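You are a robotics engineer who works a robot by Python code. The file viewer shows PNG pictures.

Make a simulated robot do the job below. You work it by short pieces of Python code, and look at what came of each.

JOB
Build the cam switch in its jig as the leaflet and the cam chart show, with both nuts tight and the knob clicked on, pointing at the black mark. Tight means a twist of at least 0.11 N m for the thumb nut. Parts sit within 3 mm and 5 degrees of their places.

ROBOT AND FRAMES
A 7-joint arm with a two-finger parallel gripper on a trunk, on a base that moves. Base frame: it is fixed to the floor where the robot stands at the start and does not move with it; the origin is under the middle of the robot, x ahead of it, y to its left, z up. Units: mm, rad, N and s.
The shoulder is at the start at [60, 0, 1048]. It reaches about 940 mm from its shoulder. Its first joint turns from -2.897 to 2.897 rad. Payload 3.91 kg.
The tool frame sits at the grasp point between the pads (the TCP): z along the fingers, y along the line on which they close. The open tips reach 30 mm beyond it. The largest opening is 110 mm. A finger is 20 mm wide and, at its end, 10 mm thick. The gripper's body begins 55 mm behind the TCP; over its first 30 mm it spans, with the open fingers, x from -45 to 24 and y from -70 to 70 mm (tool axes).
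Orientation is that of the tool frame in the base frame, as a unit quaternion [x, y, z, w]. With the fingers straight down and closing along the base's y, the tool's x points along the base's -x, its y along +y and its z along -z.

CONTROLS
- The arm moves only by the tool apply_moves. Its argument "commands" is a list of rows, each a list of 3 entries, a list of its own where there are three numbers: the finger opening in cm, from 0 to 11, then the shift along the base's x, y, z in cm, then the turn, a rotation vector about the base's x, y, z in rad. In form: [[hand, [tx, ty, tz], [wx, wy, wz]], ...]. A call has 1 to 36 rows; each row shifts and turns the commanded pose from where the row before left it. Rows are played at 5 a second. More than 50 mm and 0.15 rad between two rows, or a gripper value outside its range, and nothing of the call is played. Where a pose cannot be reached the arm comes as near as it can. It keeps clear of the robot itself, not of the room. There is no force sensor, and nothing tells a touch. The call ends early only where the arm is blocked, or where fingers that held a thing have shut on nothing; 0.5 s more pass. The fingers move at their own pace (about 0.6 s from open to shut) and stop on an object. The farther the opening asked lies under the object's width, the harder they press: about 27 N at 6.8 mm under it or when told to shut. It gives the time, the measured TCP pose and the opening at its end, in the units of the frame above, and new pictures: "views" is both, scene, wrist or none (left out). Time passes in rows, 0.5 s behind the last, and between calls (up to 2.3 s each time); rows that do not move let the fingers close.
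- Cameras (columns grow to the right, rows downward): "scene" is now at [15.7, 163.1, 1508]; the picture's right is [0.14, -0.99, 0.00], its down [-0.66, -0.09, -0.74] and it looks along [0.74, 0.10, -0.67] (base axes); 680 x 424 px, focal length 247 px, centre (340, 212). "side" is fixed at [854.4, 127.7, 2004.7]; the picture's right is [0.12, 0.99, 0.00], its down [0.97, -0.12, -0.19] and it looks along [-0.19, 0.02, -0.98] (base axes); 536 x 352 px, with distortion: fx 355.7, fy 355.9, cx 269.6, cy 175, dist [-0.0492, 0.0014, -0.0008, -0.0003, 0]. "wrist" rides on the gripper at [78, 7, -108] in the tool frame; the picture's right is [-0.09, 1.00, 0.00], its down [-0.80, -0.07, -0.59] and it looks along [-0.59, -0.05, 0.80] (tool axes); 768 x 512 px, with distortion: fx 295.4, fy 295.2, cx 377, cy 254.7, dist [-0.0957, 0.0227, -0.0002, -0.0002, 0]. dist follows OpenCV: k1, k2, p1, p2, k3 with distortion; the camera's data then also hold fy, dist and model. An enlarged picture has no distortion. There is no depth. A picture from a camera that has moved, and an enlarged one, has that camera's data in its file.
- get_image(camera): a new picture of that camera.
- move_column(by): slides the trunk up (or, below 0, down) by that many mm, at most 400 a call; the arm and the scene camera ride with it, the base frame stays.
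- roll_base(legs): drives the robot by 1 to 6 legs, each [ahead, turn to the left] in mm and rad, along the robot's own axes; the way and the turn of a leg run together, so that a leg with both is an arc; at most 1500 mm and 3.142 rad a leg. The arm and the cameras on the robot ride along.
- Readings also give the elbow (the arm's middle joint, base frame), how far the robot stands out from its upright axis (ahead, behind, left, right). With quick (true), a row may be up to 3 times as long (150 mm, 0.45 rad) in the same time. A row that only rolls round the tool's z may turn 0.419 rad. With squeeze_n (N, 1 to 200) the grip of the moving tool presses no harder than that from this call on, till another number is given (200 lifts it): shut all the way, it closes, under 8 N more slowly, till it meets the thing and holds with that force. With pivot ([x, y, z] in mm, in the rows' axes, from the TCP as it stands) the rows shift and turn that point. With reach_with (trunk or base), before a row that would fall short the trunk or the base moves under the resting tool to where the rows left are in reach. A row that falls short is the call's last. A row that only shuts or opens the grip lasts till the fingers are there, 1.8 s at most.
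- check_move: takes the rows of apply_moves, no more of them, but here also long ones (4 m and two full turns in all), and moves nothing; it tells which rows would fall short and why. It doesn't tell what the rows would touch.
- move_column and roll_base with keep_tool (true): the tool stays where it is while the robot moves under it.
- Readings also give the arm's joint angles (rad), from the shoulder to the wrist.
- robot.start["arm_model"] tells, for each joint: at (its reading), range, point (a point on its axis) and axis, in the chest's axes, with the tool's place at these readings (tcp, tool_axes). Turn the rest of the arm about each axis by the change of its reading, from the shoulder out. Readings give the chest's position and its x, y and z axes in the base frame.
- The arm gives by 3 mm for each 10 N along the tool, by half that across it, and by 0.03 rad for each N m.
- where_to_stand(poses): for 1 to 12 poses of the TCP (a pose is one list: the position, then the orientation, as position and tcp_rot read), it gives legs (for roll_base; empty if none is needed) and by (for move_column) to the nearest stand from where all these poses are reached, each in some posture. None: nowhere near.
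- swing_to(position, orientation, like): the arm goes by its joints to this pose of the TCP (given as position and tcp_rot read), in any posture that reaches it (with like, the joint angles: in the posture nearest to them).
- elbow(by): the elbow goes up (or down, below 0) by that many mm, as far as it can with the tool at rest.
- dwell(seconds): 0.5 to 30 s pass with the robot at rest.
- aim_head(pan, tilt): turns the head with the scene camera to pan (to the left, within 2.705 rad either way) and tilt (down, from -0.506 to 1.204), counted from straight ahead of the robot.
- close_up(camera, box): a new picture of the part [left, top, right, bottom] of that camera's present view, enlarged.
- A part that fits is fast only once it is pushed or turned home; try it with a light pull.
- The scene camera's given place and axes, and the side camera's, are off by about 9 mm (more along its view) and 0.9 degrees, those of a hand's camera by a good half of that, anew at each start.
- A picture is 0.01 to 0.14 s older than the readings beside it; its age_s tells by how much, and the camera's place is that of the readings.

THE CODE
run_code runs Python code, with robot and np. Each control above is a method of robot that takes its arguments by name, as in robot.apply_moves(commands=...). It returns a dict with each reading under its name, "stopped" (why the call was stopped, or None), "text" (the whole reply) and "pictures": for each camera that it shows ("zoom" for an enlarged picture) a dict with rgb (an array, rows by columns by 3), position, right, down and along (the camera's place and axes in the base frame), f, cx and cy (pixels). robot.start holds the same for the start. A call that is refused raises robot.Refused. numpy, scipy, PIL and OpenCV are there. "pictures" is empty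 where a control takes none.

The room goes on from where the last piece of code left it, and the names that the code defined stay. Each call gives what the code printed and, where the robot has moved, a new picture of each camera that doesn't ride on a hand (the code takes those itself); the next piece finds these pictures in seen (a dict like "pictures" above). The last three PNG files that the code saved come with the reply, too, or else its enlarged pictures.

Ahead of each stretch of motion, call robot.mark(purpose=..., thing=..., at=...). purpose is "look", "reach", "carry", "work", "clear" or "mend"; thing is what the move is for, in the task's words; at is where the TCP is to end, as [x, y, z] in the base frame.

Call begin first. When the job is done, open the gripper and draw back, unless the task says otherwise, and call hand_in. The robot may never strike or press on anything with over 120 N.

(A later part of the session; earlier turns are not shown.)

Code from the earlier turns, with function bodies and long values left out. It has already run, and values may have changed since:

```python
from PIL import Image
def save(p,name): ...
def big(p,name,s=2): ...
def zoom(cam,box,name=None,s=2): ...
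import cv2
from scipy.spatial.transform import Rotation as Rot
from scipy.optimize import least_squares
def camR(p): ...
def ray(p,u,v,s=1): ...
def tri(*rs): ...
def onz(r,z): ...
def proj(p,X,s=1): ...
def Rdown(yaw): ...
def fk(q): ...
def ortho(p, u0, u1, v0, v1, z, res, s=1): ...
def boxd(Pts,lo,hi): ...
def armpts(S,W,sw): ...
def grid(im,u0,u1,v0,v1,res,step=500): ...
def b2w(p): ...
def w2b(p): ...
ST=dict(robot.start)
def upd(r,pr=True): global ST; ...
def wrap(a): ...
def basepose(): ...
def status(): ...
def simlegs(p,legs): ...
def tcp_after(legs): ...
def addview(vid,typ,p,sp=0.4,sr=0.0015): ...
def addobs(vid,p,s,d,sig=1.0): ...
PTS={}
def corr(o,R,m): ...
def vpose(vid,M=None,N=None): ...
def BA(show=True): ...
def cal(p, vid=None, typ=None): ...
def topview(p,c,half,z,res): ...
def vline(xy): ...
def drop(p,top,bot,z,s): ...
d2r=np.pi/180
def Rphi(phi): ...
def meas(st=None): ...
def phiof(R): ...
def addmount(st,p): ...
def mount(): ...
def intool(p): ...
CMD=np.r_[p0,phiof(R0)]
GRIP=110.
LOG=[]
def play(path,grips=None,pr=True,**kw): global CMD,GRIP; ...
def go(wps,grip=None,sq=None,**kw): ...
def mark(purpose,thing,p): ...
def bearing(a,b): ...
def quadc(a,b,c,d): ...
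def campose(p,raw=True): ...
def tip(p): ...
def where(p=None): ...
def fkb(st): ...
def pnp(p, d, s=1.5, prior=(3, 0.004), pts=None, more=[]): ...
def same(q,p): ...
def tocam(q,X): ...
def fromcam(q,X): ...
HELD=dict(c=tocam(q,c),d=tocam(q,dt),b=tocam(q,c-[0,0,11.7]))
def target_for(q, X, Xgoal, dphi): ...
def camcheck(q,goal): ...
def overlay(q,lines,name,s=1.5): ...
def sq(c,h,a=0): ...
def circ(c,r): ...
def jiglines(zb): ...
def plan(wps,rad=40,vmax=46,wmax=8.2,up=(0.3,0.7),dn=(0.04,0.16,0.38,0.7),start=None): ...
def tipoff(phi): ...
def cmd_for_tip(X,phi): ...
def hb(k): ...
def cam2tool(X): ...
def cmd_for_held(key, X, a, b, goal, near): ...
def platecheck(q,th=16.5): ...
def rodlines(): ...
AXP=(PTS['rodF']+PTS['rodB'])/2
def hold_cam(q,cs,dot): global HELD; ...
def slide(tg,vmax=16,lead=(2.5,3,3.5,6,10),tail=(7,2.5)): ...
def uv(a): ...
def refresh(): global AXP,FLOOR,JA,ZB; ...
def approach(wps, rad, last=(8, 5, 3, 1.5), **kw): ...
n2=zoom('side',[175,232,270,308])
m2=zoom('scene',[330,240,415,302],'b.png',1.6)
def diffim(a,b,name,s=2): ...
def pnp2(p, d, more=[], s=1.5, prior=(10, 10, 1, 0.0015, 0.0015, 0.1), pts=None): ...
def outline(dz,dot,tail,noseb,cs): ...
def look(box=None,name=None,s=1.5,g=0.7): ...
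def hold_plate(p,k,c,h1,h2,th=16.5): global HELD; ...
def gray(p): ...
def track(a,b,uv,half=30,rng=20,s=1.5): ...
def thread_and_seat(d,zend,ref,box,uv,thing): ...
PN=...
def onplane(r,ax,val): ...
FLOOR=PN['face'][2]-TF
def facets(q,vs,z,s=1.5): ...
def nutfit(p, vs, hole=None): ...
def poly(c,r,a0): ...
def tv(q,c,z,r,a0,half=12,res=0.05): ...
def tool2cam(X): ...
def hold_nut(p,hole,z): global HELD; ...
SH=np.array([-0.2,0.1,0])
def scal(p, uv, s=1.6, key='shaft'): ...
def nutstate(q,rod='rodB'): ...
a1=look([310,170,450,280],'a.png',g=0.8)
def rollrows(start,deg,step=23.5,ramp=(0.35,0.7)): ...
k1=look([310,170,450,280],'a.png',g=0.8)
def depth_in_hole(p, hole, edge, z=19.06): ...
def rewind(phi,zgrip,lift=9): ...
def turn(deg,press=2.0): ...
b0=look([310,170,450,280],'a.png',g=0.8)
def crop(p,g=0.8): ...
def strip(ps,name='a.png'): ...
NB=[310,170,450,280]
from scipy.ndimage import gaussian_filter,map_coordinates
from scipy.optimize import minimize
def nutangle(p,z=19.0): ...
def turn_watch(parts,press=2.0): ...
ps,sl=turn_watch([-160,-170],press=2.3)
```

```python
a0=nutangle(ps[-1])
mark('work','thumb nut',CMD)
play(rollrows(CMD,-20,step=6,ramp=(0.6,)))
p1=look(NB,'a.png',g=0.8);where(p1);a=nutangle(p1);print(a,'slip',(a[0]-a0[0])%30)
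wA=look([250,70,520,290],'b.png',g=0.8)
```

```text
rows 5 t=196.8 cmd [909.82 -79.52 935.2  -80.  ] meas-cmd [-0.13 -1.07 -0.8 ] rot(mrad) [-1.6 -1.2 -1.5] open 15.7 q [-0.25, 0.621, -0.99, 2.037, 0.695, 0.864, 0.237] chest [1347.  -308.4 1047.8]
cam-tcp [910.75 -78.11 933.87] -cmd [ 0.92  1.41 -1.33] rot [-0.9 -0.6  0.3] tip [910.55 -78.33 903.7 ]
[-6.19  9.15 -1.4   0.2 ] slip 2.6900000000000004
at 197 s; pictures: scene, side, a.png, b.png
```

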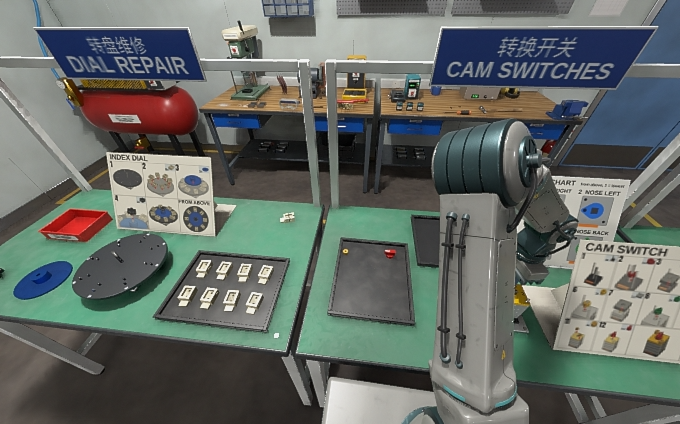

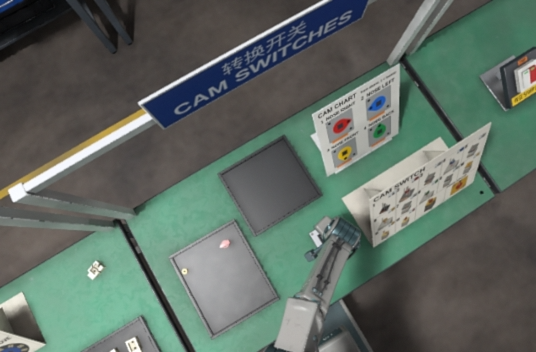

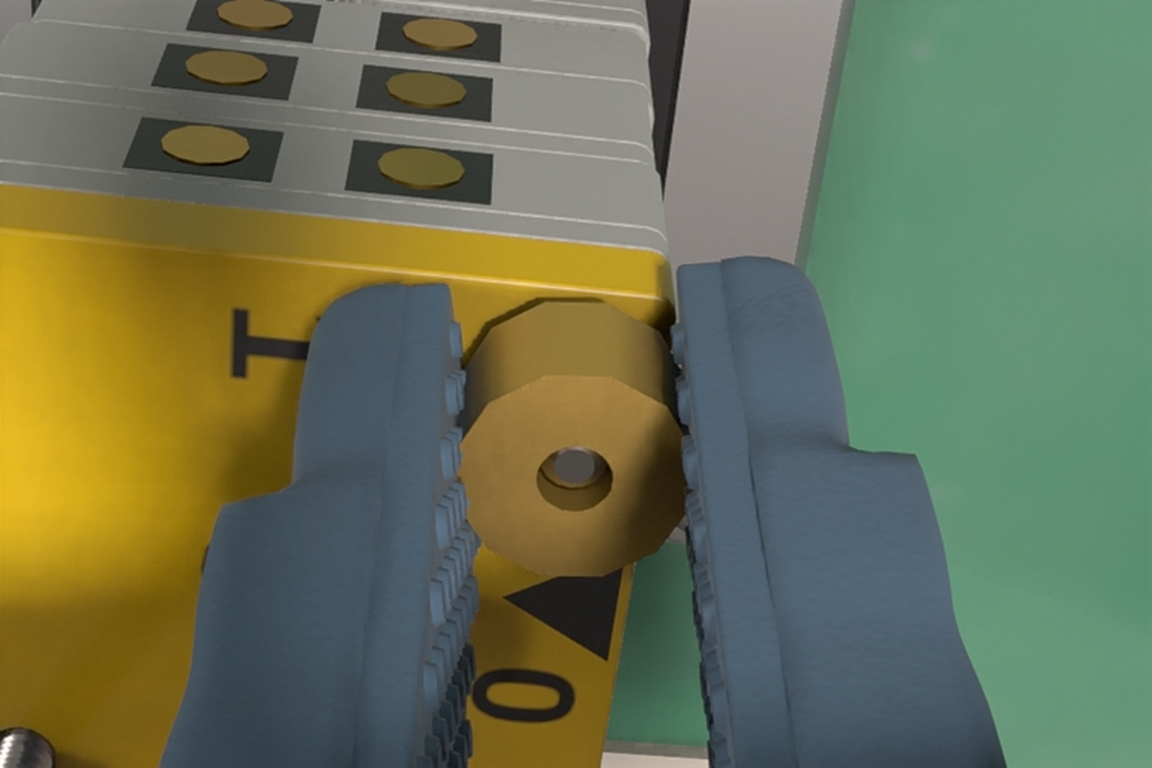

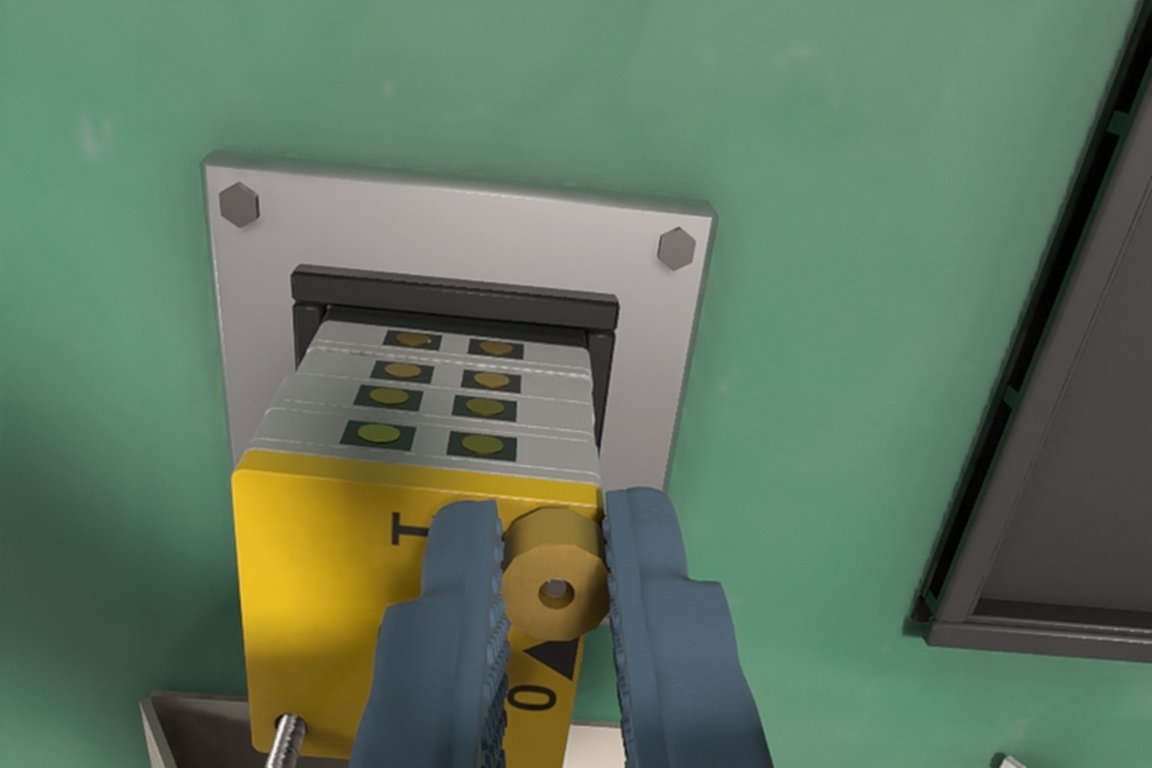

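```python
out=[p1]
for i in range(3):
    a0=a
    mark('work','thumb nut',CMD)
    play(rollrows(CMD,-40,step=11,ramp=(0.6,)))
    p1=look(NB);where(p1);a=nutangle(p1);s_=(a[0]-a0[0]+2)%30-2;print(a,'slip',s_);out.append(p1)
    if s_>5: break
strip(out)
```

```text
rows 5 t=198.1 cmd [ 909.82  -79.52  935.2  -120.  ] meas-cmd [ 1.64 -0.55 -1.5 ] rot(mrad) [0.  0.  0.5] open 16.7 q [-0.342, 0.719, -1.14, 2.039, 0.829, 0.944, 0.826] chest [1347.  -308.2 1047.7]
cam-tcp [910.15 -79.96 934.5 ] -cmd [ 0.33 -0.44 -0.7 ] rot [ 3.2 -1.2  0.2] tip [909.9  -79.87 904.33]
[ 8.28  9.16 -2.13  0.2 ] slip 14.469999999999999
at 198 s; pictures: scene, side, a.png
```

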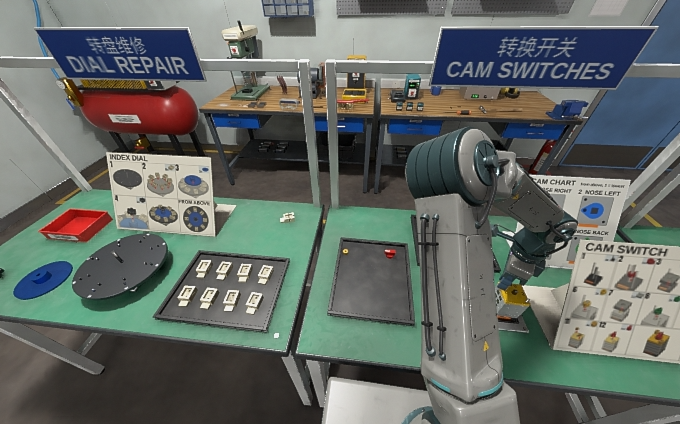

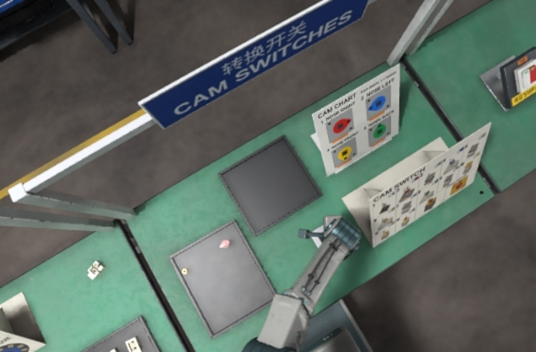

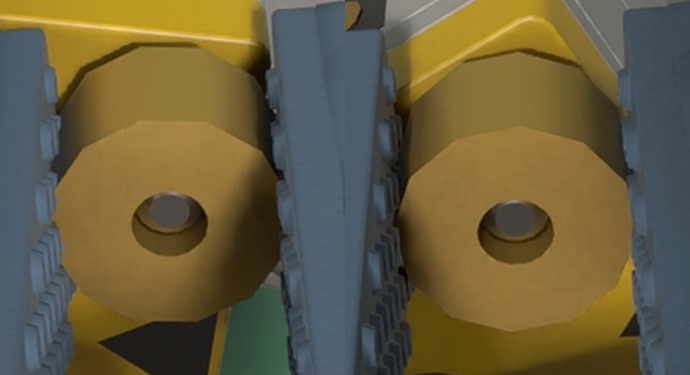

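```python
out=[p1];full=0
for i in range(4):
    a0=a
    mark('work','thumb nut',CMD)
    play(rollrows(CMD,-22,step=8,ramp=(0.7,)))
    p1=look(NB);where(p1);a=nutangle(p1);s_=(a[0]-a0[0]+3)%30-3;print(a,'slip',s_);out.append(p1)
    full=full+1 if s_>19 else 0
    if full>=2: break
strip(out)
k5=zoom('scene',[470,262,550,336],'c.png',1.6)
```

```text
rows 4 t=199.1 cmd [ 909.82  -79.52  935.2  -142.  ] meas-cmd [ 1.59 -0.42 -1.8 ] rot(mrad) [ 4.   0.5 -0.6] open 16.2 q [-0.38, 0.782, -1.215, 2.04, 0.901, 0.997, 1.152] chest [1345.6 -307.5 1046.8]
cam-tcp [910.11 -80.43 933.75] -cmd [ 0.28 -0.91 -1.45] rot [ 5.3  0.2 -0.4] tip [909.84 -80.16 903.58]
[ 0.35  9.17 -2.25  0.2 ] slip 22.07
rows 4 t=200.3 cmd [ 909.82  -79.52  935.2  -164.  ] meas-cmd [ 0.77 -1.26 -1.9 ] rot(mrad) [ 2.1  1.9 -0.9] open 16.0 q [-0.407, 0.836, -1.272, 2.04, 0.96, 1.047, 1.491] chest [1345.7 -307.4 1046.8]
cam-tcp [909.3  -79.92 933.02] -cmd [-0.52 -0.4  -2.18] rot [ 2.6  0.7 -0.3] tip [909.07 -79.65 902.86]
[13.21  9.2  -2.95  0.2 ] slip 12.860000000000001
rows 4 t=201.4 cmd [ 909.82  -79.52  935.2  -186.  ] meas-cmd [ 0.89 -0.76 -1.8 ] rot(mrad) [ 0.   0.  -1.8] open 16.4 q [-0.428, 0.906, -1.335, 2.037, 1.021, 1.114, 1.829] chest [1345.8 -307.4 1047.2]
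cam-tcp [909.14 -79.37 933.96] -cmd [-0.68  0.15 -1.24] rot [1.9 0.7 1.2] tip [909.   -79.06 903.79]
[-13.51   9.19  -2.75   0.2 ] slip 3.280000000000001
rows 4 t=202.6 cmd [ 909.82  -79.52  935.2  -208.  ] meas-cmd [ 1.82 -0.63 -1.1 ] rot(mrad) [-0.9 -1.8 -1.3] open 16.9 q [-0.443, 0.97, -1.391, 2.037, 1.073, 1.176, 2.175] chest [1345.8 -307.3 1047.3]
cam-tcp [910.31 -78.6  933.52] -cmd [ 0.48  0.93 -1.68] rot [-0.9 -2.2  2.4] tip [910.36 -78.34 903.35]
[ 4.99  9.16 -2.39  0.2 ] slip 18.5
at 203 s; pictures: scene, side, a.png, c.png
```

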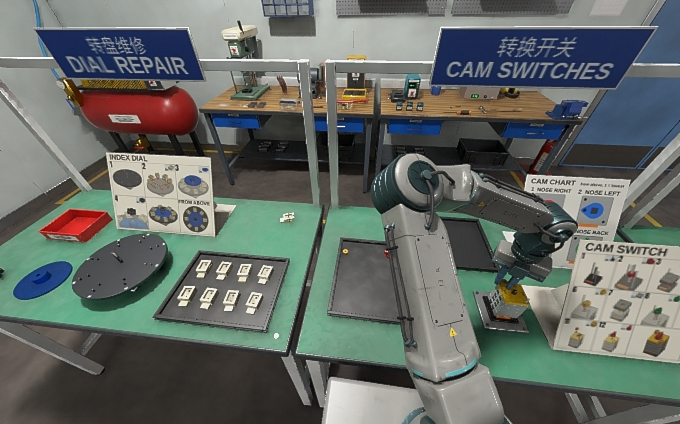

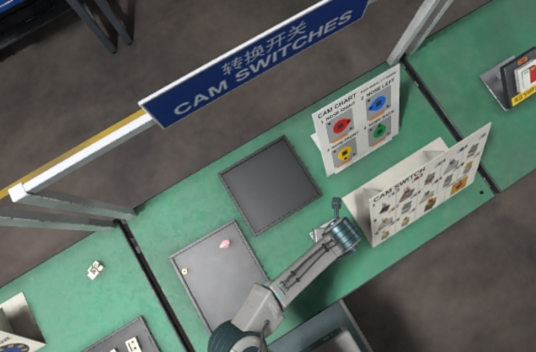

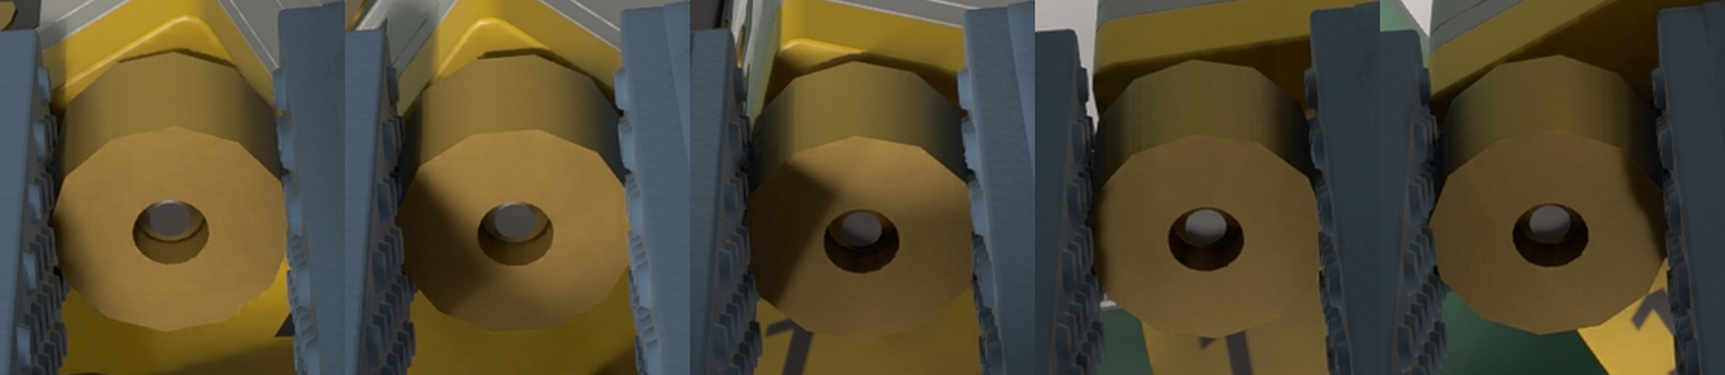

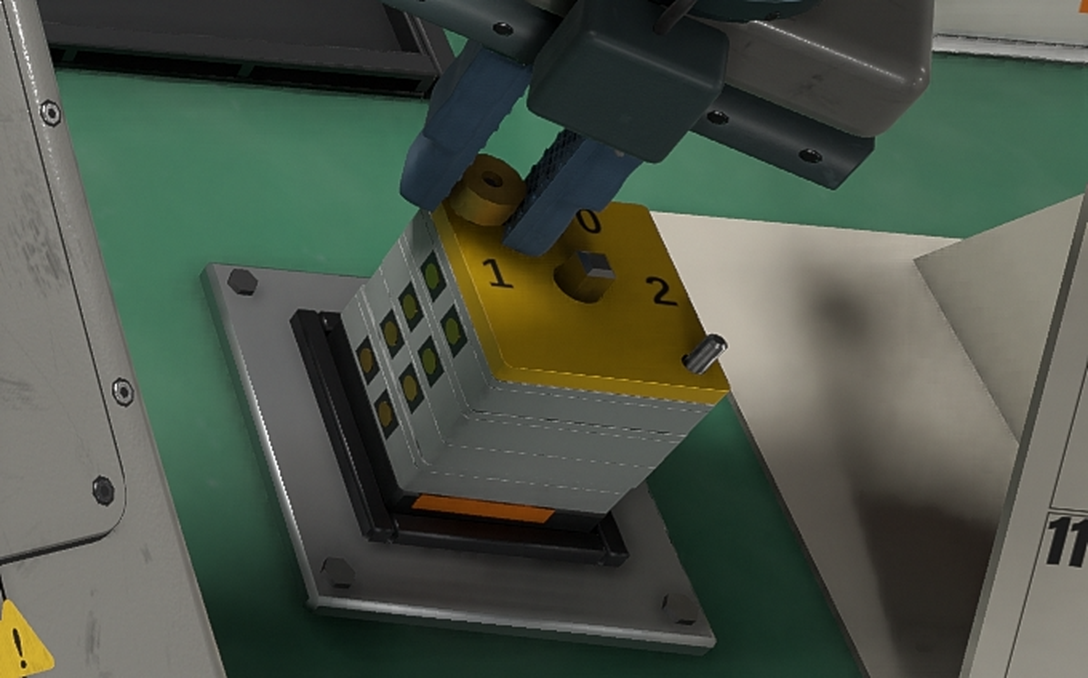

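```python
wb=[150,20,600,300]
wA=look(wb);cA=look(NB)
mark('clear','thumb nut',CMD)
play([CMD],[24])
wB=look(wb,'a.png',g=0.9);where(wB);cB=look(NB)
def relyaw(wA,wB,zplane=809.5):
    qa,qb=cal(wA,typ='wrist'),cal(wA,typ='wrist');qb['rgb']=wB['rgb']
    A=cv2.cvtColor(topview(qa,AXP,70,zplane,0.2),cv2.COLOR_RGB2GRAY).astype(np.float32);Bb=cv2.cvtColor(topview(qb,AXP,70,zplane,0.2),cv2.COLOR_RGB2GRAY).astype(np.float32)
    return A,Bb
A,Bb=relyaw(wA,wB,806);Image.fromarray(np.dstack([A,Bb,Bb]).astype(np.uint8)).save('b.png')
print((Rot.from_matrix(campose(wB)[1]@campose(wA)[1].T).as_rotvec()*1000),nutangle(cA),nutangle(cB))
```

```text
rows 1 t=203.3 cmd [ 909.82  -79.52  935.2  -208.  ] meas-cmd [ 0.96 -1.34 -1.2 ] rot(mrad) [ 0.9 -2.7 -3.3] open 23.6 q [-0.447, 0.97, -1.393, 2.039, 1.075, 1.175, 2.176] chest [1345.7 -307.4 1047.2]
cam-tcp [909.14 -79.96 933.28] -cmd [-0.68 -0.44 -1.92] rot [ 2.1 -1.9 -1.5] tip [909.19 -79.61 903.11]
[ 2.929  0.258 -3.9  ] [ 4.99  9.16 -2.39  0.2 ] [ 5.78  8.99 -2.3   0.7 ]
at 203 s; pictures: scene, side, a.png, b.png
```

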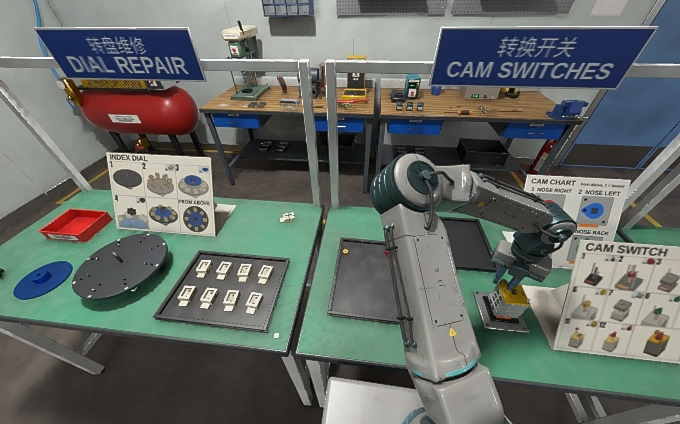

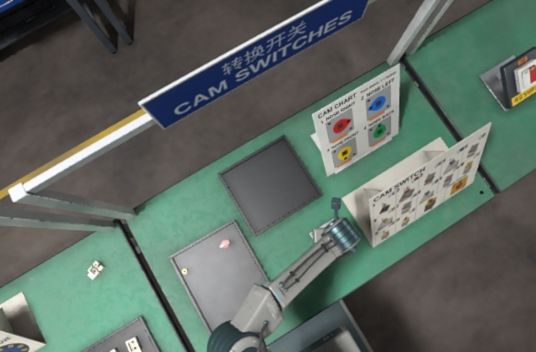

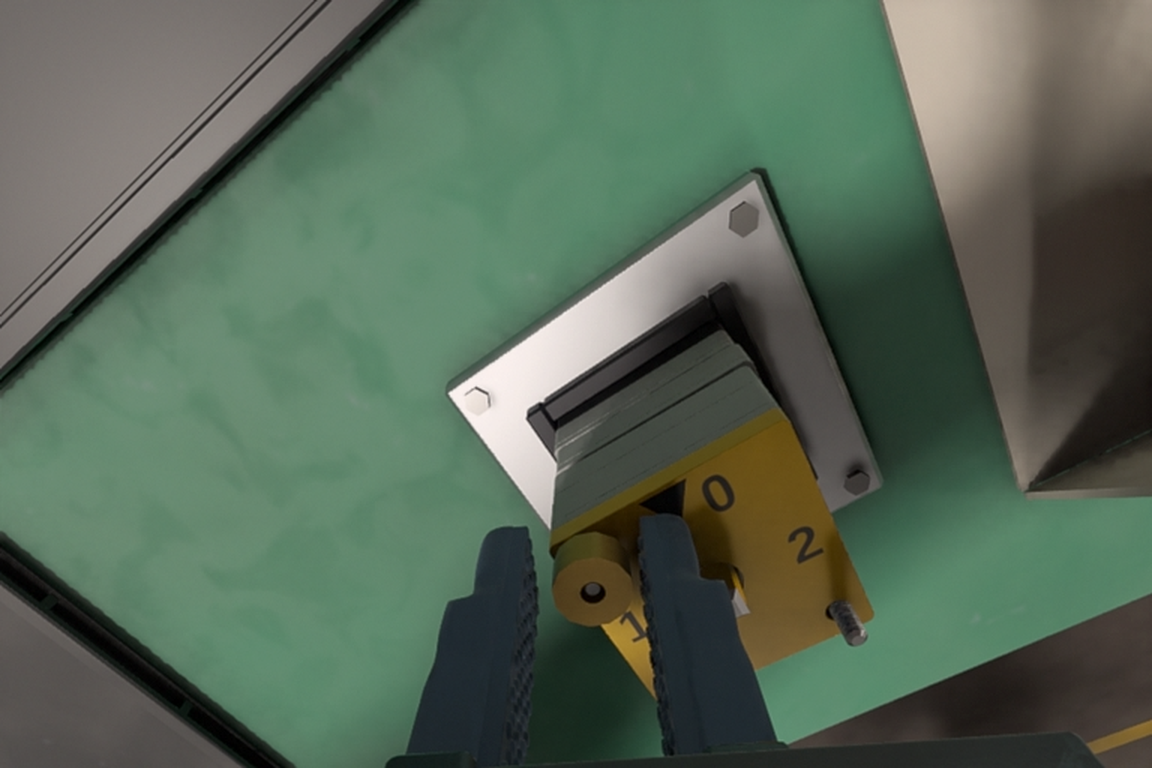

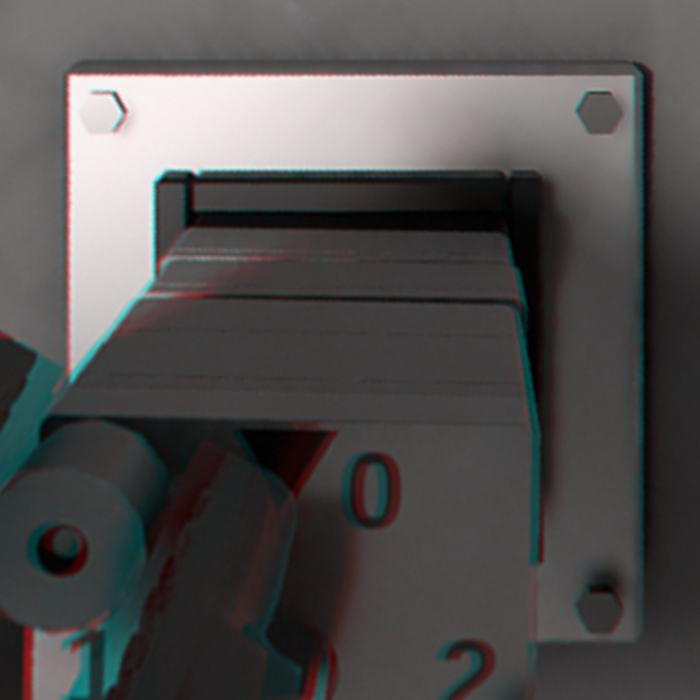

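```python
def relpose(wA,wB,mask_poly,z=800.5):
    qa=cal(wA,typ='wrist');A=gray(wA);Bb=gray(wB)
    hp=lambda I:gaussian_filter(np.log(I+8),1.0)-gaussian_filter(np.log(I+8),8)
    A,Bb=hp(A),hp(Bb);m=np.ones(A.shape,np.uint8);m[:8]=0;m[-8:]=0;m[:,:8]=0;m[:,-8:]=0
    for P in mask_poly: cv2.fillPoly(m,[(np.array(P)/1.5).astype(np.int32)],0)
    g=np.hypot(*np.gradient(A));ys,xs=np.nonzero((m>0)&(g>np.percentile(g[m>0],85)))
    R=camR(qa);o=qa['position'];d=np.c_[(xs-qa['cx'])/qa['f'],(ys-qa['cy'])/qa['f'],np.ones(len(xs))]@R;X=o+d*((z-o[2])/d[:,2])[:,None]
    def res(x):
        c=(X-o-x[:3])@(R@Rot.from_rotvec(x[3:]/1000).as_matrix().T).T
        return map_coordinates(Bb,[c[:,1]/c[:,2]*qa['f']+qa['cy'],c[:,0]/c[:,2]*qa['f']+qa['cx']],order=1,mode='nearest')-A[ys,xs]
    r=least_squares(res,np.full(6,0.1),diff_step=1e-2,loss='soft_l1',f_scale=0.03);return r.x
print(relpose(wA,wB,[[(380,768),(460,500),(520,420),(720,290),(900,620),(800,768)],[(860,0),(1152,0),(1152,520),(1010,520)],[(760,740),(1152,570),(1152,768),(760,768)]],z=802))
for c,t,e_,st in LOG[-26:]: print(st['time_s'],c[3],e_[2].round(1),(Rot.from_matrix(fkb(st)[1]@Rphi(c[3]).T).as_rotvec()*1000)[2].round(1),st['opening'])
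```

```text
[ 0.034 -1.188 -0.058  3.071  0.8   -2.092]
143.8 0.327642225496553 -8.6 -7.8 58.9
144.7 0.327642225496553 -8.6 -7.8 69.7
148.5 56.443532597214265 -6.8 -8.1 30.0
149.0 56.443532597214265 -6.8 -7.8 16.1
152.8 100.0 -6.9 -6.0 16.1
154.2 100.0 -4.2 -5.2 16.1
155.2 100.0 -4.2 -6.0 16.1
156.0 100.0 -6.0 -7.4 16.2
159.8 -230.0 -7.3 -7.2 15.9
164.9 100.0 -1.5 -3.7 16.9
168.7 -230.0 -9.3 -8.1 16.8
173.8 100.0 -6.0 -5.1 16.5
177.6 -230.0 0.9 0.9 16.6
182.6 100.0 -1.5 -2.6 15.9
184.6 -10.0 -8.9 -10.8 15.8
186.4 -120.0 -7.9 -7.2 15.8
188.1 -230.0 -7.3 -6.6 15.8
193.1 100.0 -4.2 -3.2 16.6
195.5 -60.0 -7.0 -7.3 15.7
196.8 -80.0 -1.5 -0.2 15.7
198.1 -120.0 0.5 -1.1 16.7
199.1 -142.0 -0.6 -1.2 16.2
200.3 -164.0 -0.9 0.8 16.0
201.4 -186.0 -1.8 0.8 16.4
202.6 -208.0 -1.3 -1.0 16.9
203.3 -208.0 -3.3 -1.5 23.6
at 203 s; pictures: none, as the robot has not moved
```

```python
N2=cal(n2,'D');M2=cal(m2,'C')
d=onz(ray(M2,248,122,1.6),PN['nut2'][2])-onz(ray(M2,531.5,87,1.6),PN['nut1'][2])+PN['nut1'];d2=onz(ray(N2,191,361.5,2),PN['nut2'][2]);print(PN['nut2'],d,d2)
X=(PN['nut2']+d+d2)/3
OFF=np.array([0.5,-0.3,-2.8])
tg=cmd_for_tip([X[0],X[1]+0.3,FLOOR+4.5],-90);print(tg)
mark('reach','thumb nut',tg)
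top=np.r_[CMD[:2],990,CMD[3]]
path=approach([top,tg+[8,25,85,-5],tg+[0,0,45,0],tg],rad=[25,50,20],last=(7,3,1))
play(path,[24 if (x[2]<955 and x[1]>-110) else 30 for x in path])
k1=look(NB,'a.png',g=0.8);addmount(ST,k1);where(k1);print(nutangle(k1))
sj=zoom('scene',[484,276,534,320],'b.png',1.6)
```

```text
[ 769.777 -524.806  816.39 ] [ 769.48  -524.821  816.39 ] [ 769.034 -525.174  816.39 ]
[ 769.177 -524.188  838.605  -90.   ]
rows 22 t=208.0 cmd [ 769.18 -524.19  838.61  -90.  ] meas-cmd [ 1.91 -2.04 -1.71] rot(mrad) [ 0.6  2.8 -8.1] open 30.1 q [-1.004, 1.047, -0.908, 1.616, 0.962, 0.981, 1.318] chest [1345.5 -308.7 1048.3]
cam-tcp [ 771.04 -524.93  837.81] -cmd [ 1.86 -0.75 -0.8 ] rot [ 0.1  2.6 -7.3] tip [ 770.71 -525.05  807.66]
[-1.66  8.99 -0.32  0.7 ]
at 208 s; pictures: scene, side, a.png, b.png
```

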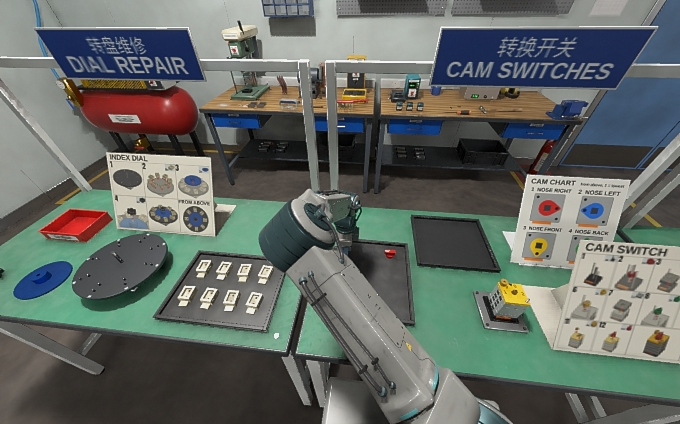

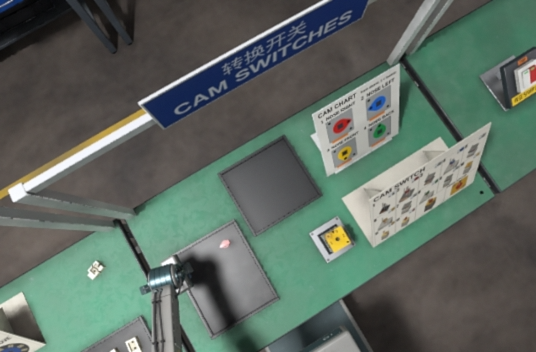

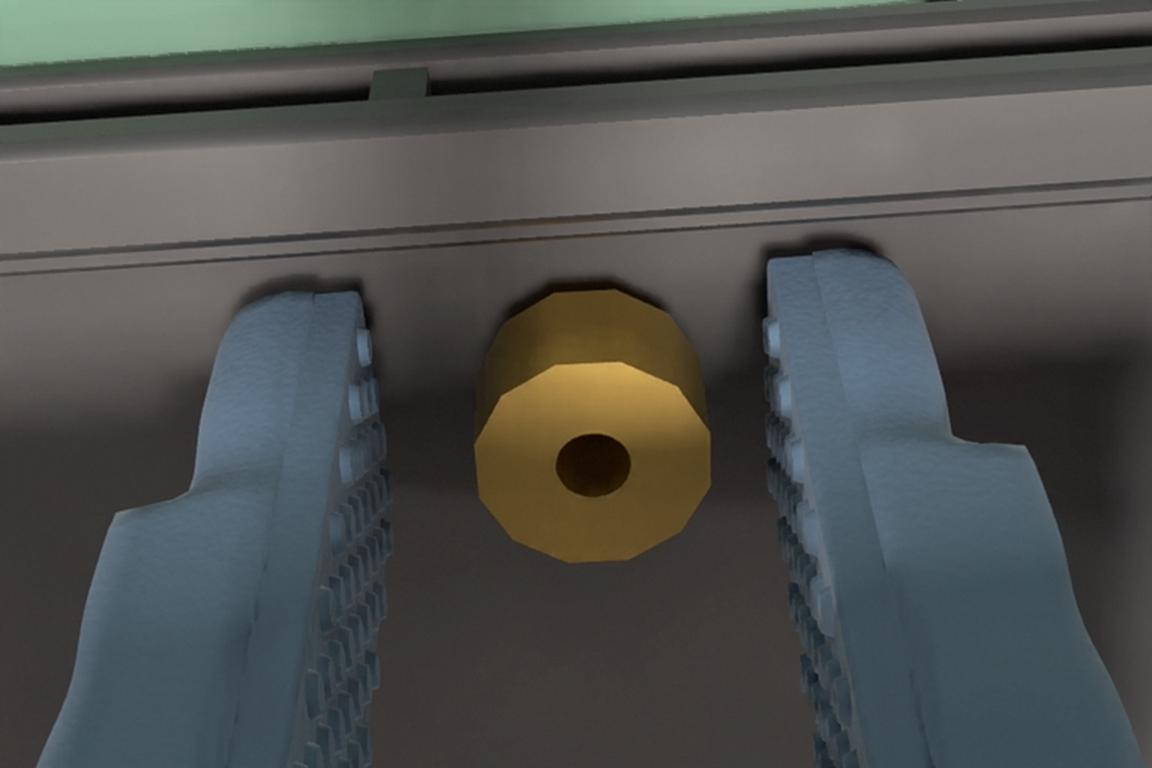

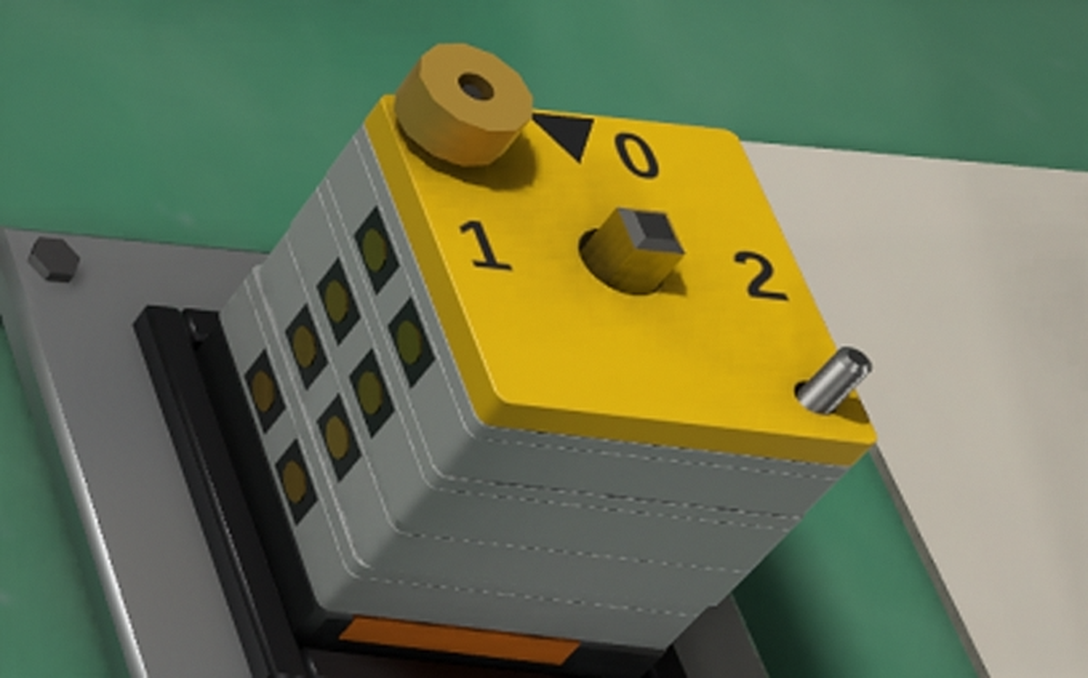

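```python
print(CMD, GRIP, OFF, SH if 'SH' in globals() else None)
print({k:np.round(v,1).tolist() for k,v in PTS.items()})
p=look(NB,'a.png')
```

```text
[ 769.177 -524.188  838.605  -90.   ] 30.0 [ 0.5 -0.3 -2.8] [-0.2  0.1  0. ]
{'blue': [913.2, -348.3, 813.4], 'blue_d': [903.7, -354.6, 813.4], 'boltBL': [884.4, -105.7, 810.1], 'boltBR': [884.7, -7.3, 810.1], 'boltFL': [982.4, -105.9, 810.1], 'boltFR': [982.5, -7.7, 810.1], 'face': [878.1, -450.1, 809.1], 'face_1': [848.5, -438.6, 809.2], 'face_2': [907.9, -461.5, 809.2], 'green': [791.4, -428.1, 813.4], 'green_d': [791.2, -416.5, 813.5], 'kn1': [762.4, -385.4, 827.5], 'kn2': [762.0, -368.2, 827.5], 'kn3': [755.7, -350.7, 827.4], 'kn4': [767.7, -350.6, 827.4], 'nut1': [745.2, -433.3, 816.4], 'nut2': [769.8, -524.8, 816.4], 'pA': [607.6, -171.6, 818.3], 'pA_1': [586.4, -195.4, 818.3], 'pA_2': [628.9, -148.0, 818.3], 'pB': [635.7, -57.1, 818.3], 'pB_1': [635.6, -88.9, 818.3], 'pB_2': [635.6, -25.1, 818.3], 'pC': [735.8, -70.4, 818.3], 'pC_1': [756.1, -95.0, 818.3], 'pC_2': [715.6, -45.7, 818.3], 'pD': [726.8, -159.8, 818.3], 'pD_1': [745.3, -185.7, 818.3], 'pD_2': [708.4, -133.8, 818.3], 'red': [829.1, -383.8, 813.4], 'red_d': [828.2, -372.2, 813.4], 'rodB': [910.8, -79.0, 914.3], 'rodF': [956.0, -34.0, 914.3], 'sBL': [956.4, -80.8, 825.3], 'sBR': [956.5, -42.6, 825.3], 'sFL': [963.8, -80.9, 825.2], 'sFR': [963.8, -42.6, 825.2], 'shaft': [933.4, -56.6, 912.9], 'yel': [811.5, -514.4, 813.4], 'yel_d': [803.3, -506.3, 813.4], 'rodB0': [911.2, -78.6, 825.8], 'rodF0': [956.4, -33.6, 825.8], 'thrB': [910.8, -79.0, 898.5], 'thrF': [956.0, -34.0, 898.5], 'rodB1': [910.8, -79.0, 901.0], 'rodF1': [956.0, -34.0, 901.0]}
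at 208 s; pictures: a.png
```

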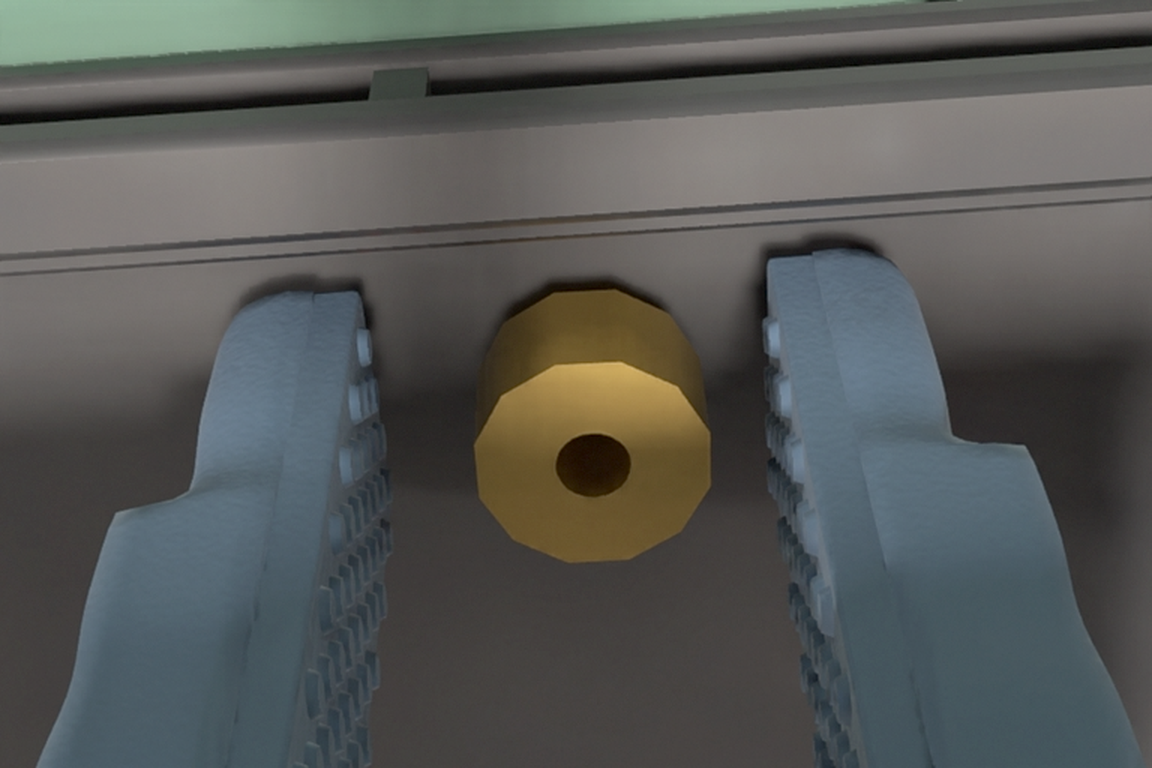

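```python
mark('reach','thumb nut',CMD);play([CMD],[0])
pN2=look(NB,'a.png');where(pN2);print(nutangle(pN2,20.3))
```

```text
rows 1 t=208.6 cmd [ 769.18 -524.19  838.61  -90.  ] meas-cmd [ 1.56 -2.32 -2.21] rot(mrad) [ 0.6  2.8 -8.1] open 16.6 q [-1.004, 1.049, -0.908, 1.616, 0.963, 0.981, 1.319] chest [1345.4 -308.6 1048.3]
cam-tcp [ 770.76 -525.34  837.32] -cmd [ 1.58 -1.15 -1.29] rot [ 0.3  2.5 -7.5] tip [ 770.44 -525.45  807.17]
[-0.45  9.11 -1.74  0.2 ]
at 209 s; pictures: scene, side, a.png
```

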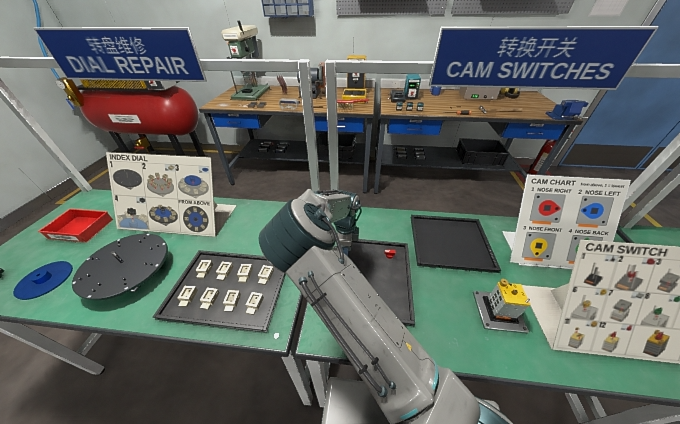

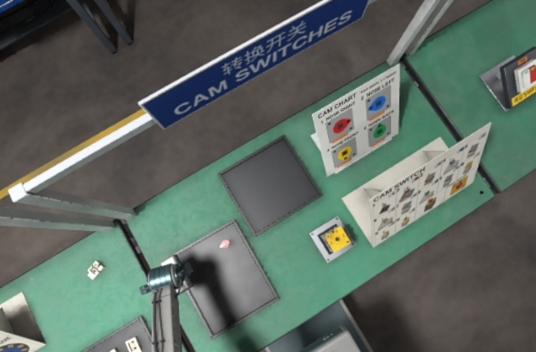

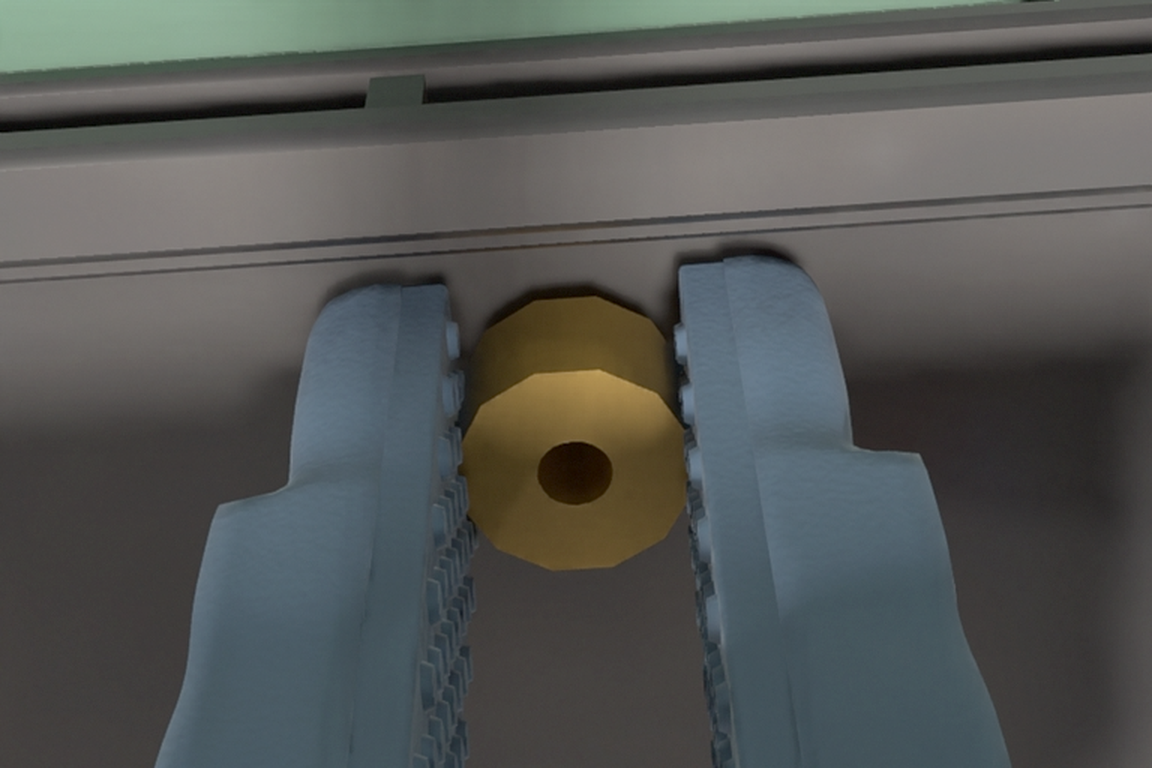

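```python
HELD1=dict(HELD);print('first nut',cam2tool(HELD1['c']).round(2))
hold_nut(pN2,(575,473),20.6)
for c,t,e,s in LOG[-32:]: print(c.round(2),(t-c[:3]).round(2),e.round(1),s['opening'],s['joint angles'])
print('tipoff0',tipoff(0))
OFF=np.array([0.7,0.8,-2.3])
tg=cmd_for_held('b',PTS['rodF']+SH+[0,0,4],'c','d',100,100);print(tg)
path=approach([CMD+[0,0,85,10],tg+[-25,-70,42,-8],tg+[0,0,42,0],tg],rad=[35,30,25],wmax=8.5)
print(len(path));print(path.round(1))
def rows_of(path,g=0):
    rows=[];c=CMD.copy()
    for x in np.array(path):
        d=x-c;c=x;rows.append([g,[float(a) for a in b2w(d[:3])/10],[0,0,float(d[3]*d2r)]])
    return rows
print(robot.check_move(commands=rows_of(list(path)+[tg+[0,0,-12,-100],tg+[0,0,-12,-200],tg+[0,0,-12,-300]]))['text'])
```

```text
first nut [-1.01  0.22 19.03]
nut in tool [-1.927  0.205 20.6  ]
[ 877.85 -449.66  837.39  -65.89] [ 0.26 -1.34 -2.29] [-1.4 -1.4 -2.3] 73.7 [-0.75, 0.66, -0.475, 2.091, 0.597, 0.527, 0.965]
[ 877.85 -449.66  837.39  -65.89] [ 0.29 -0.8  -1.99] [-1.4 -1.4 -2.3] 58.9 [-0.75, 0.66, -0.476, 2.091, 0.595, 0.527, 0.965]
[933.91 -57.01 954.29   0.33] [ 1.71 -1.38 -2.99] [ 0.   0.  -6.7] 58.9 [0.133, 0.407, -0.555, 2.051, 0.305, 0.766, -0.892]
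[933.11 -56.71 942.29   0.33] [ 1.71  0.43 -0.89] [-0.4 -2.  -6.7] 58.9 [0.148, 0.428, -0.541, 2.056, 0.323, 0.744, -0.911]
[933.11 -56.71 930.31   0.33] [ 1.84  0.71 -3.01] [-0.4 -2.  -8.6] 58.9 [0.162, 0.45, -0.525, 2.066, 0.342, 0.709, -0.925]
[933.11 -56.71 929.51   0.33] [ 1.63  0.25 -2.71] [-0.4 -2.  -8.6] 69.7 [0.162, 0.452, -0.525, 2.066, 0.342, 0.709, -0.925]
[ 744.23 -432.93  838.1    56.44] [ 0.46 -0.09 -1.5 ] [ 0.   0.  -6.8] 30.0 [-0.372, 0.815, -0.173, 1.632, 0.188, 0.714, -0.888]
[ 744.23 -432.93  838.1    56.44] [ 0.56 -0.35 -1.5 ] [ 2.5 -1.4 -6.8] 16.1 [-0.372, 0.815, -0.173, 1.63, 0.188, 0.714, -0.888]
[909.57 -78.27 954.54 100.  ] [ 2.32 -0.13 -3.34] [ 4.7  3.7 -6.9] 16.1 [0.361, 0.375, -0.199, 2.026, 0.106, 0.744, -2.384]
[909.72 -79.42 946.04 100.  ] [ 2.4   0.81 -2.54] [ 1.9  4.  -4.2] 16.1 [0.363, 0.387, -0.194, 2.039, 0.11, 0.721, -2.386]
[909.52 -79.42 941.54 100.  ] [ 1.64 -2.05 -1.74] [ 1.9  4.  -4.2] 16.1 [0.365, 0.396, -0.19, 2.042, 0.113, 0.71, -2.386]
[909.52 -79.32 937.04 100.  ] [ 2.32 -1.14  2.36] [ 2.3  6.8 -6. ] 16.2 [0.363, 0.398, -0.19, 2.044, 0.112, 0.703, -2.382]
[ 909.82  -79.52  938.34 -230.  ] [ 2.82 -0.86  0.76] [ 2.4  3.2 -7.3] 15.9 [-0.452, 0.97, -1.408, 2.042, 1.077, 1.185, 2.559]
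[909.82 -79.52 939.4  100.  ] [ 2.21  0.95 -2.4 ] [ 0.   0.  -1.5] 16.9 [0.363, 0.403, -0.194, 2.035, 0.115, 0.714, -2.391]
[ 909.82  -79.52  937.4  -230.  ] [ 0.82 -1.39  0.  ] [ 1.2  1.6 -9.3] 16.8 [-0.457, 0.997, -1.426, 2.042, 1.096, 1.206, 2.548]
[909.82 -79.52 938.9  100.  ] [ 0.51 -1.36 -1.2 ] [ 5.6 -0.7 -6. ] 16.5 [0.342, 0.403, -0.215, 2.039, 0.124, 0.71, -2.395]
[ 909.82  -79.52  936.9  -230.  ] [1.71 0.08 0.3 ] [-1.2 -1.6  0.9] 16.6 [-0.452, 1.0, -1.422, 2.037, 1.094, 1.211, 2.541]
[909.82 -79.52 938.   100.  ] [ 0.89  0.22 -2.  ] [-3.2 -2.5 -1.5] 15.9 [0.349, 0.41, -0.211, 2.037, 0.127, 0.71, -2.403]
[909.82 -79.52 936.   -10.  ] [ 2.49 -0.61 -1.5 ] [ 3.1  3.2 -8.9] 15.8 [-0.035, 0.487, -0.684, 2.044, 0.447, 0.756, -0.759]
[ 909.82  -79.52  936.   -120.  ] [ 1.58 -1.18 -1.1 ] [-0.6  1.9 -7.9] 15.8 [-0.339, 0.714, -1.134, 2.04, 0.824, 0.941, 0.836]
[ 909.82  -79.52  936.   -230.  ] [ 1.7  -0.91 -1.3 ] [ 0.8  4.4 -7.3] 15.8 [-0.456, 1.011, -1.429, 2.042, 1.11, 1.216, 2.539]
[909.82 -79.52 937.5  100.  ] [-0.18 -0.94 -2.6 ] [ 2.5 -3.2 -4.2] 16.6 [0.326, 0.412, -0.237, 2.039, 0.141, 0.707, -2.414]
[909.82 -79.52 935.2  -60.  ] [-0.29 -1.43 -0.8 ] [ 7.1 -1.1 -7. ] 15.7 [-0.199, 0.576, -0.906, 2.04, 0.62, 0.822, -0.038]
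[909.82 -79.52 935.2  -80.  ] [-0.13 -1.07 -0.8 ] [-1.6 -1.2 -1.5] 15.7 [-0.25, 0.621, -0.99, 2.037, 0.695, 0.864, 0.237]
[ 909.82  -79.52  935.2  -120.  ] [ 1.64 -0.55 -1.5 ] [0.  0.  0.5] 16.7 [-0.342, 0.719, -1.14, 2.039, 0.829, 0.944, 0.826]
[ 909.82  -79.52  935.2  -142.  ] [ 1.59 -0.42 -1.8 ] [ 4.   0.5 -0.6] 16.2 [-0.38, 0.782, -1.215, 2.04, 0.901, 0.997, 1.152]
[ 909.82  -79.52  935.2  -164.  ] [ 0.77 -1.26 -1.9 ] [ 2.1  1.9 -0.9] 16.0 [-0.407, 0.836, -1.272, 2.04, 0.96, 1.047, 1.491]
[ 909.82  -79.52  935.2  -186.  ] [ 0.89 -0.76 -1.8 ] [ 0.   0.  -1.8] 16.4 [-0.428, 0.906, -1.335, 2.037, 1.021, 1.114, 1.829]
[ 909.82  -79.52  935.2  -208.  ] [ 1.82 -0.63 -1.1 ] [-0.9 -1.8 -1.3] 16.9 [-0.443, 0.97, -1.391, 2.037, 1.073, 1.176, 2.175]
[ 909.82  -79.52  935.2  -208.  ] [ 0.96 -1.34 -1.2 ] [ 0.9 -2.7 -3.3] 23.6 [-0.447, 0.97, -1.393, 2.039, 1.075, 1.175, 2.176]
[ 769.18 -524.19  838.61  -90.  ] [ 1.91 -2.04 -1.71] [ 0.6  2.8 -8.1] 30.1 [-1.004, 1.047, -0.908, 1.616, 0.962, 0.981, 1.318]
[ 769.18 -524.19  838.61  -90.  ] [ 1.56 -2.32 -2.21] [ 0.6  2.8 -8.1] 16.6 [-1.004, 1.049, -0.908, 1.616, 0.963, 0.981, 1.319]
tipoff0 [  0.121  -0.248 -30.149]
[954.591 -32.812 956.389 100.   ]
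31
[[ 769.2 -524.2  851.9  -88.4]
 [ 769.2 -524.2  882.8  -84.8]
 [ 772.5 -515.5  917.   -77.4]
 [ 779.2 -497.8  927.9  -69.3]
 [ 786.8 -477.9  931.8  -61.1]
 [ 794.4 -457.9  935.4  -52.9]
 [ 802.  -437.9  938.9  -44.8]
 [ 809.6 -417.9  942.5  -36.6]
 [ 817.3 -397.9  946.   -28.4]
 [ 824.9 -377.9  949.6  -20.3]
 [ 832.5 -357.9  953.1  -12.1]
 [ 840.1 -337.9  956.7   -4. ]
 [ 847.7 -317.9  960.2    4.2]
 [ 855.3 -297.9  963.8   12.4]
 [ 862.9 -277.9  967.3   20.5]
 [ 870.5 -257.9  970.9   28.7]
 [ 878.1 -237.9  974.4   36.8]
 [ 885.8 -217.9  978.    45. ]
 [ 893.4 -198.   981.5   53.2]
 [ 901.  -178.   985.1   61.3]
 [ 908.6 -158.   988.6   69.5]
 [ 916.2 -138.   992.1   77.6]
 [ 924.3 -116.7  995.6   85.8]
 [ 936.2  -84.3  998.2   93.9]
 [ 948.1  -51.1  998.2   97.9]
 [ 954.6  -32.9  987.1  100. ]
 [ 954.6  -32.8  973.9  100. ]
 [ 954.6  -32.8  965.9  100. ]
 [ 954.6  -32.8  960.9  100. ]
 [ 954.6  -32.8  957.9  100. ]
 [ 954.6  -32.8  956.4  100. ]]
every row is in reach
at 209 s; pictures: scene, side
```

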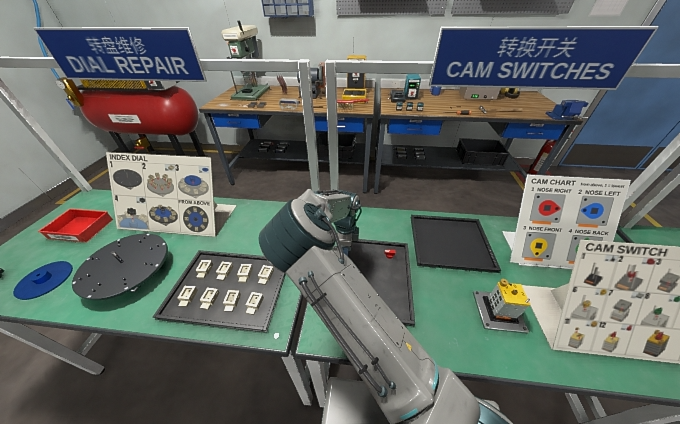

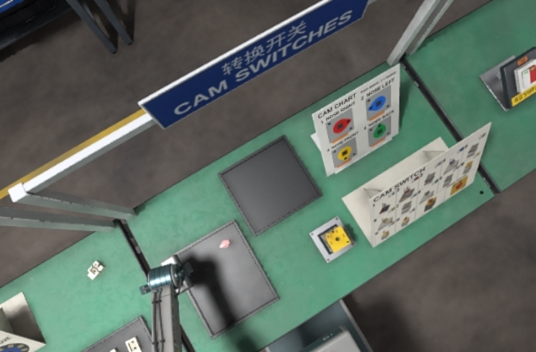

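```python
PH0=88
tg=cmd_for_held('b',PTS['rodF']+SH+[0,0,4],'c','d',PH0,PH0);print(tg)
path=approach([CMD+[0,0,90,10],tg+[-25,-70,42,-12],tg+[0,0,42,0],tg],rad=[35,30,25],wmax=8.5)
mark('carry','thumb nut',tg-[0,0,16,0]);play(path)
p=look(NB,'a.png');where(p);print(nutangle(p,20.6))
pw=look([250,110,520,300],'b.png')
ps=zoom('scene',[440,180,640,340],'c.png',1.6)
```

```text
[954.99  -32.741 956.389  88.   ]
rows 29 t=214.8 cmd [954.99 -32.74 956.39  88.  ] meas-cmd [ 0.81 -1.63 -0.49] rot(mrad) [ 6.2  1.5 -4.8] open 16.6 q [0.161, 0.401, -0.607, 2.059, 0.323, 0.768, -2.517] chest [1345.3 -308.3 1048.5]
cam-tcp [955.51 -33.54 955.86] -cmd [ 0.52 -0.8  -0.52] rot [ 3.2 -0.4 -3.7] tip [955.77 -33.33 925.72]
[-0.16  9.09 -1.98  0.2 ]
at 215 s; pictures: scene, side, a.png, b.png, c.png
```

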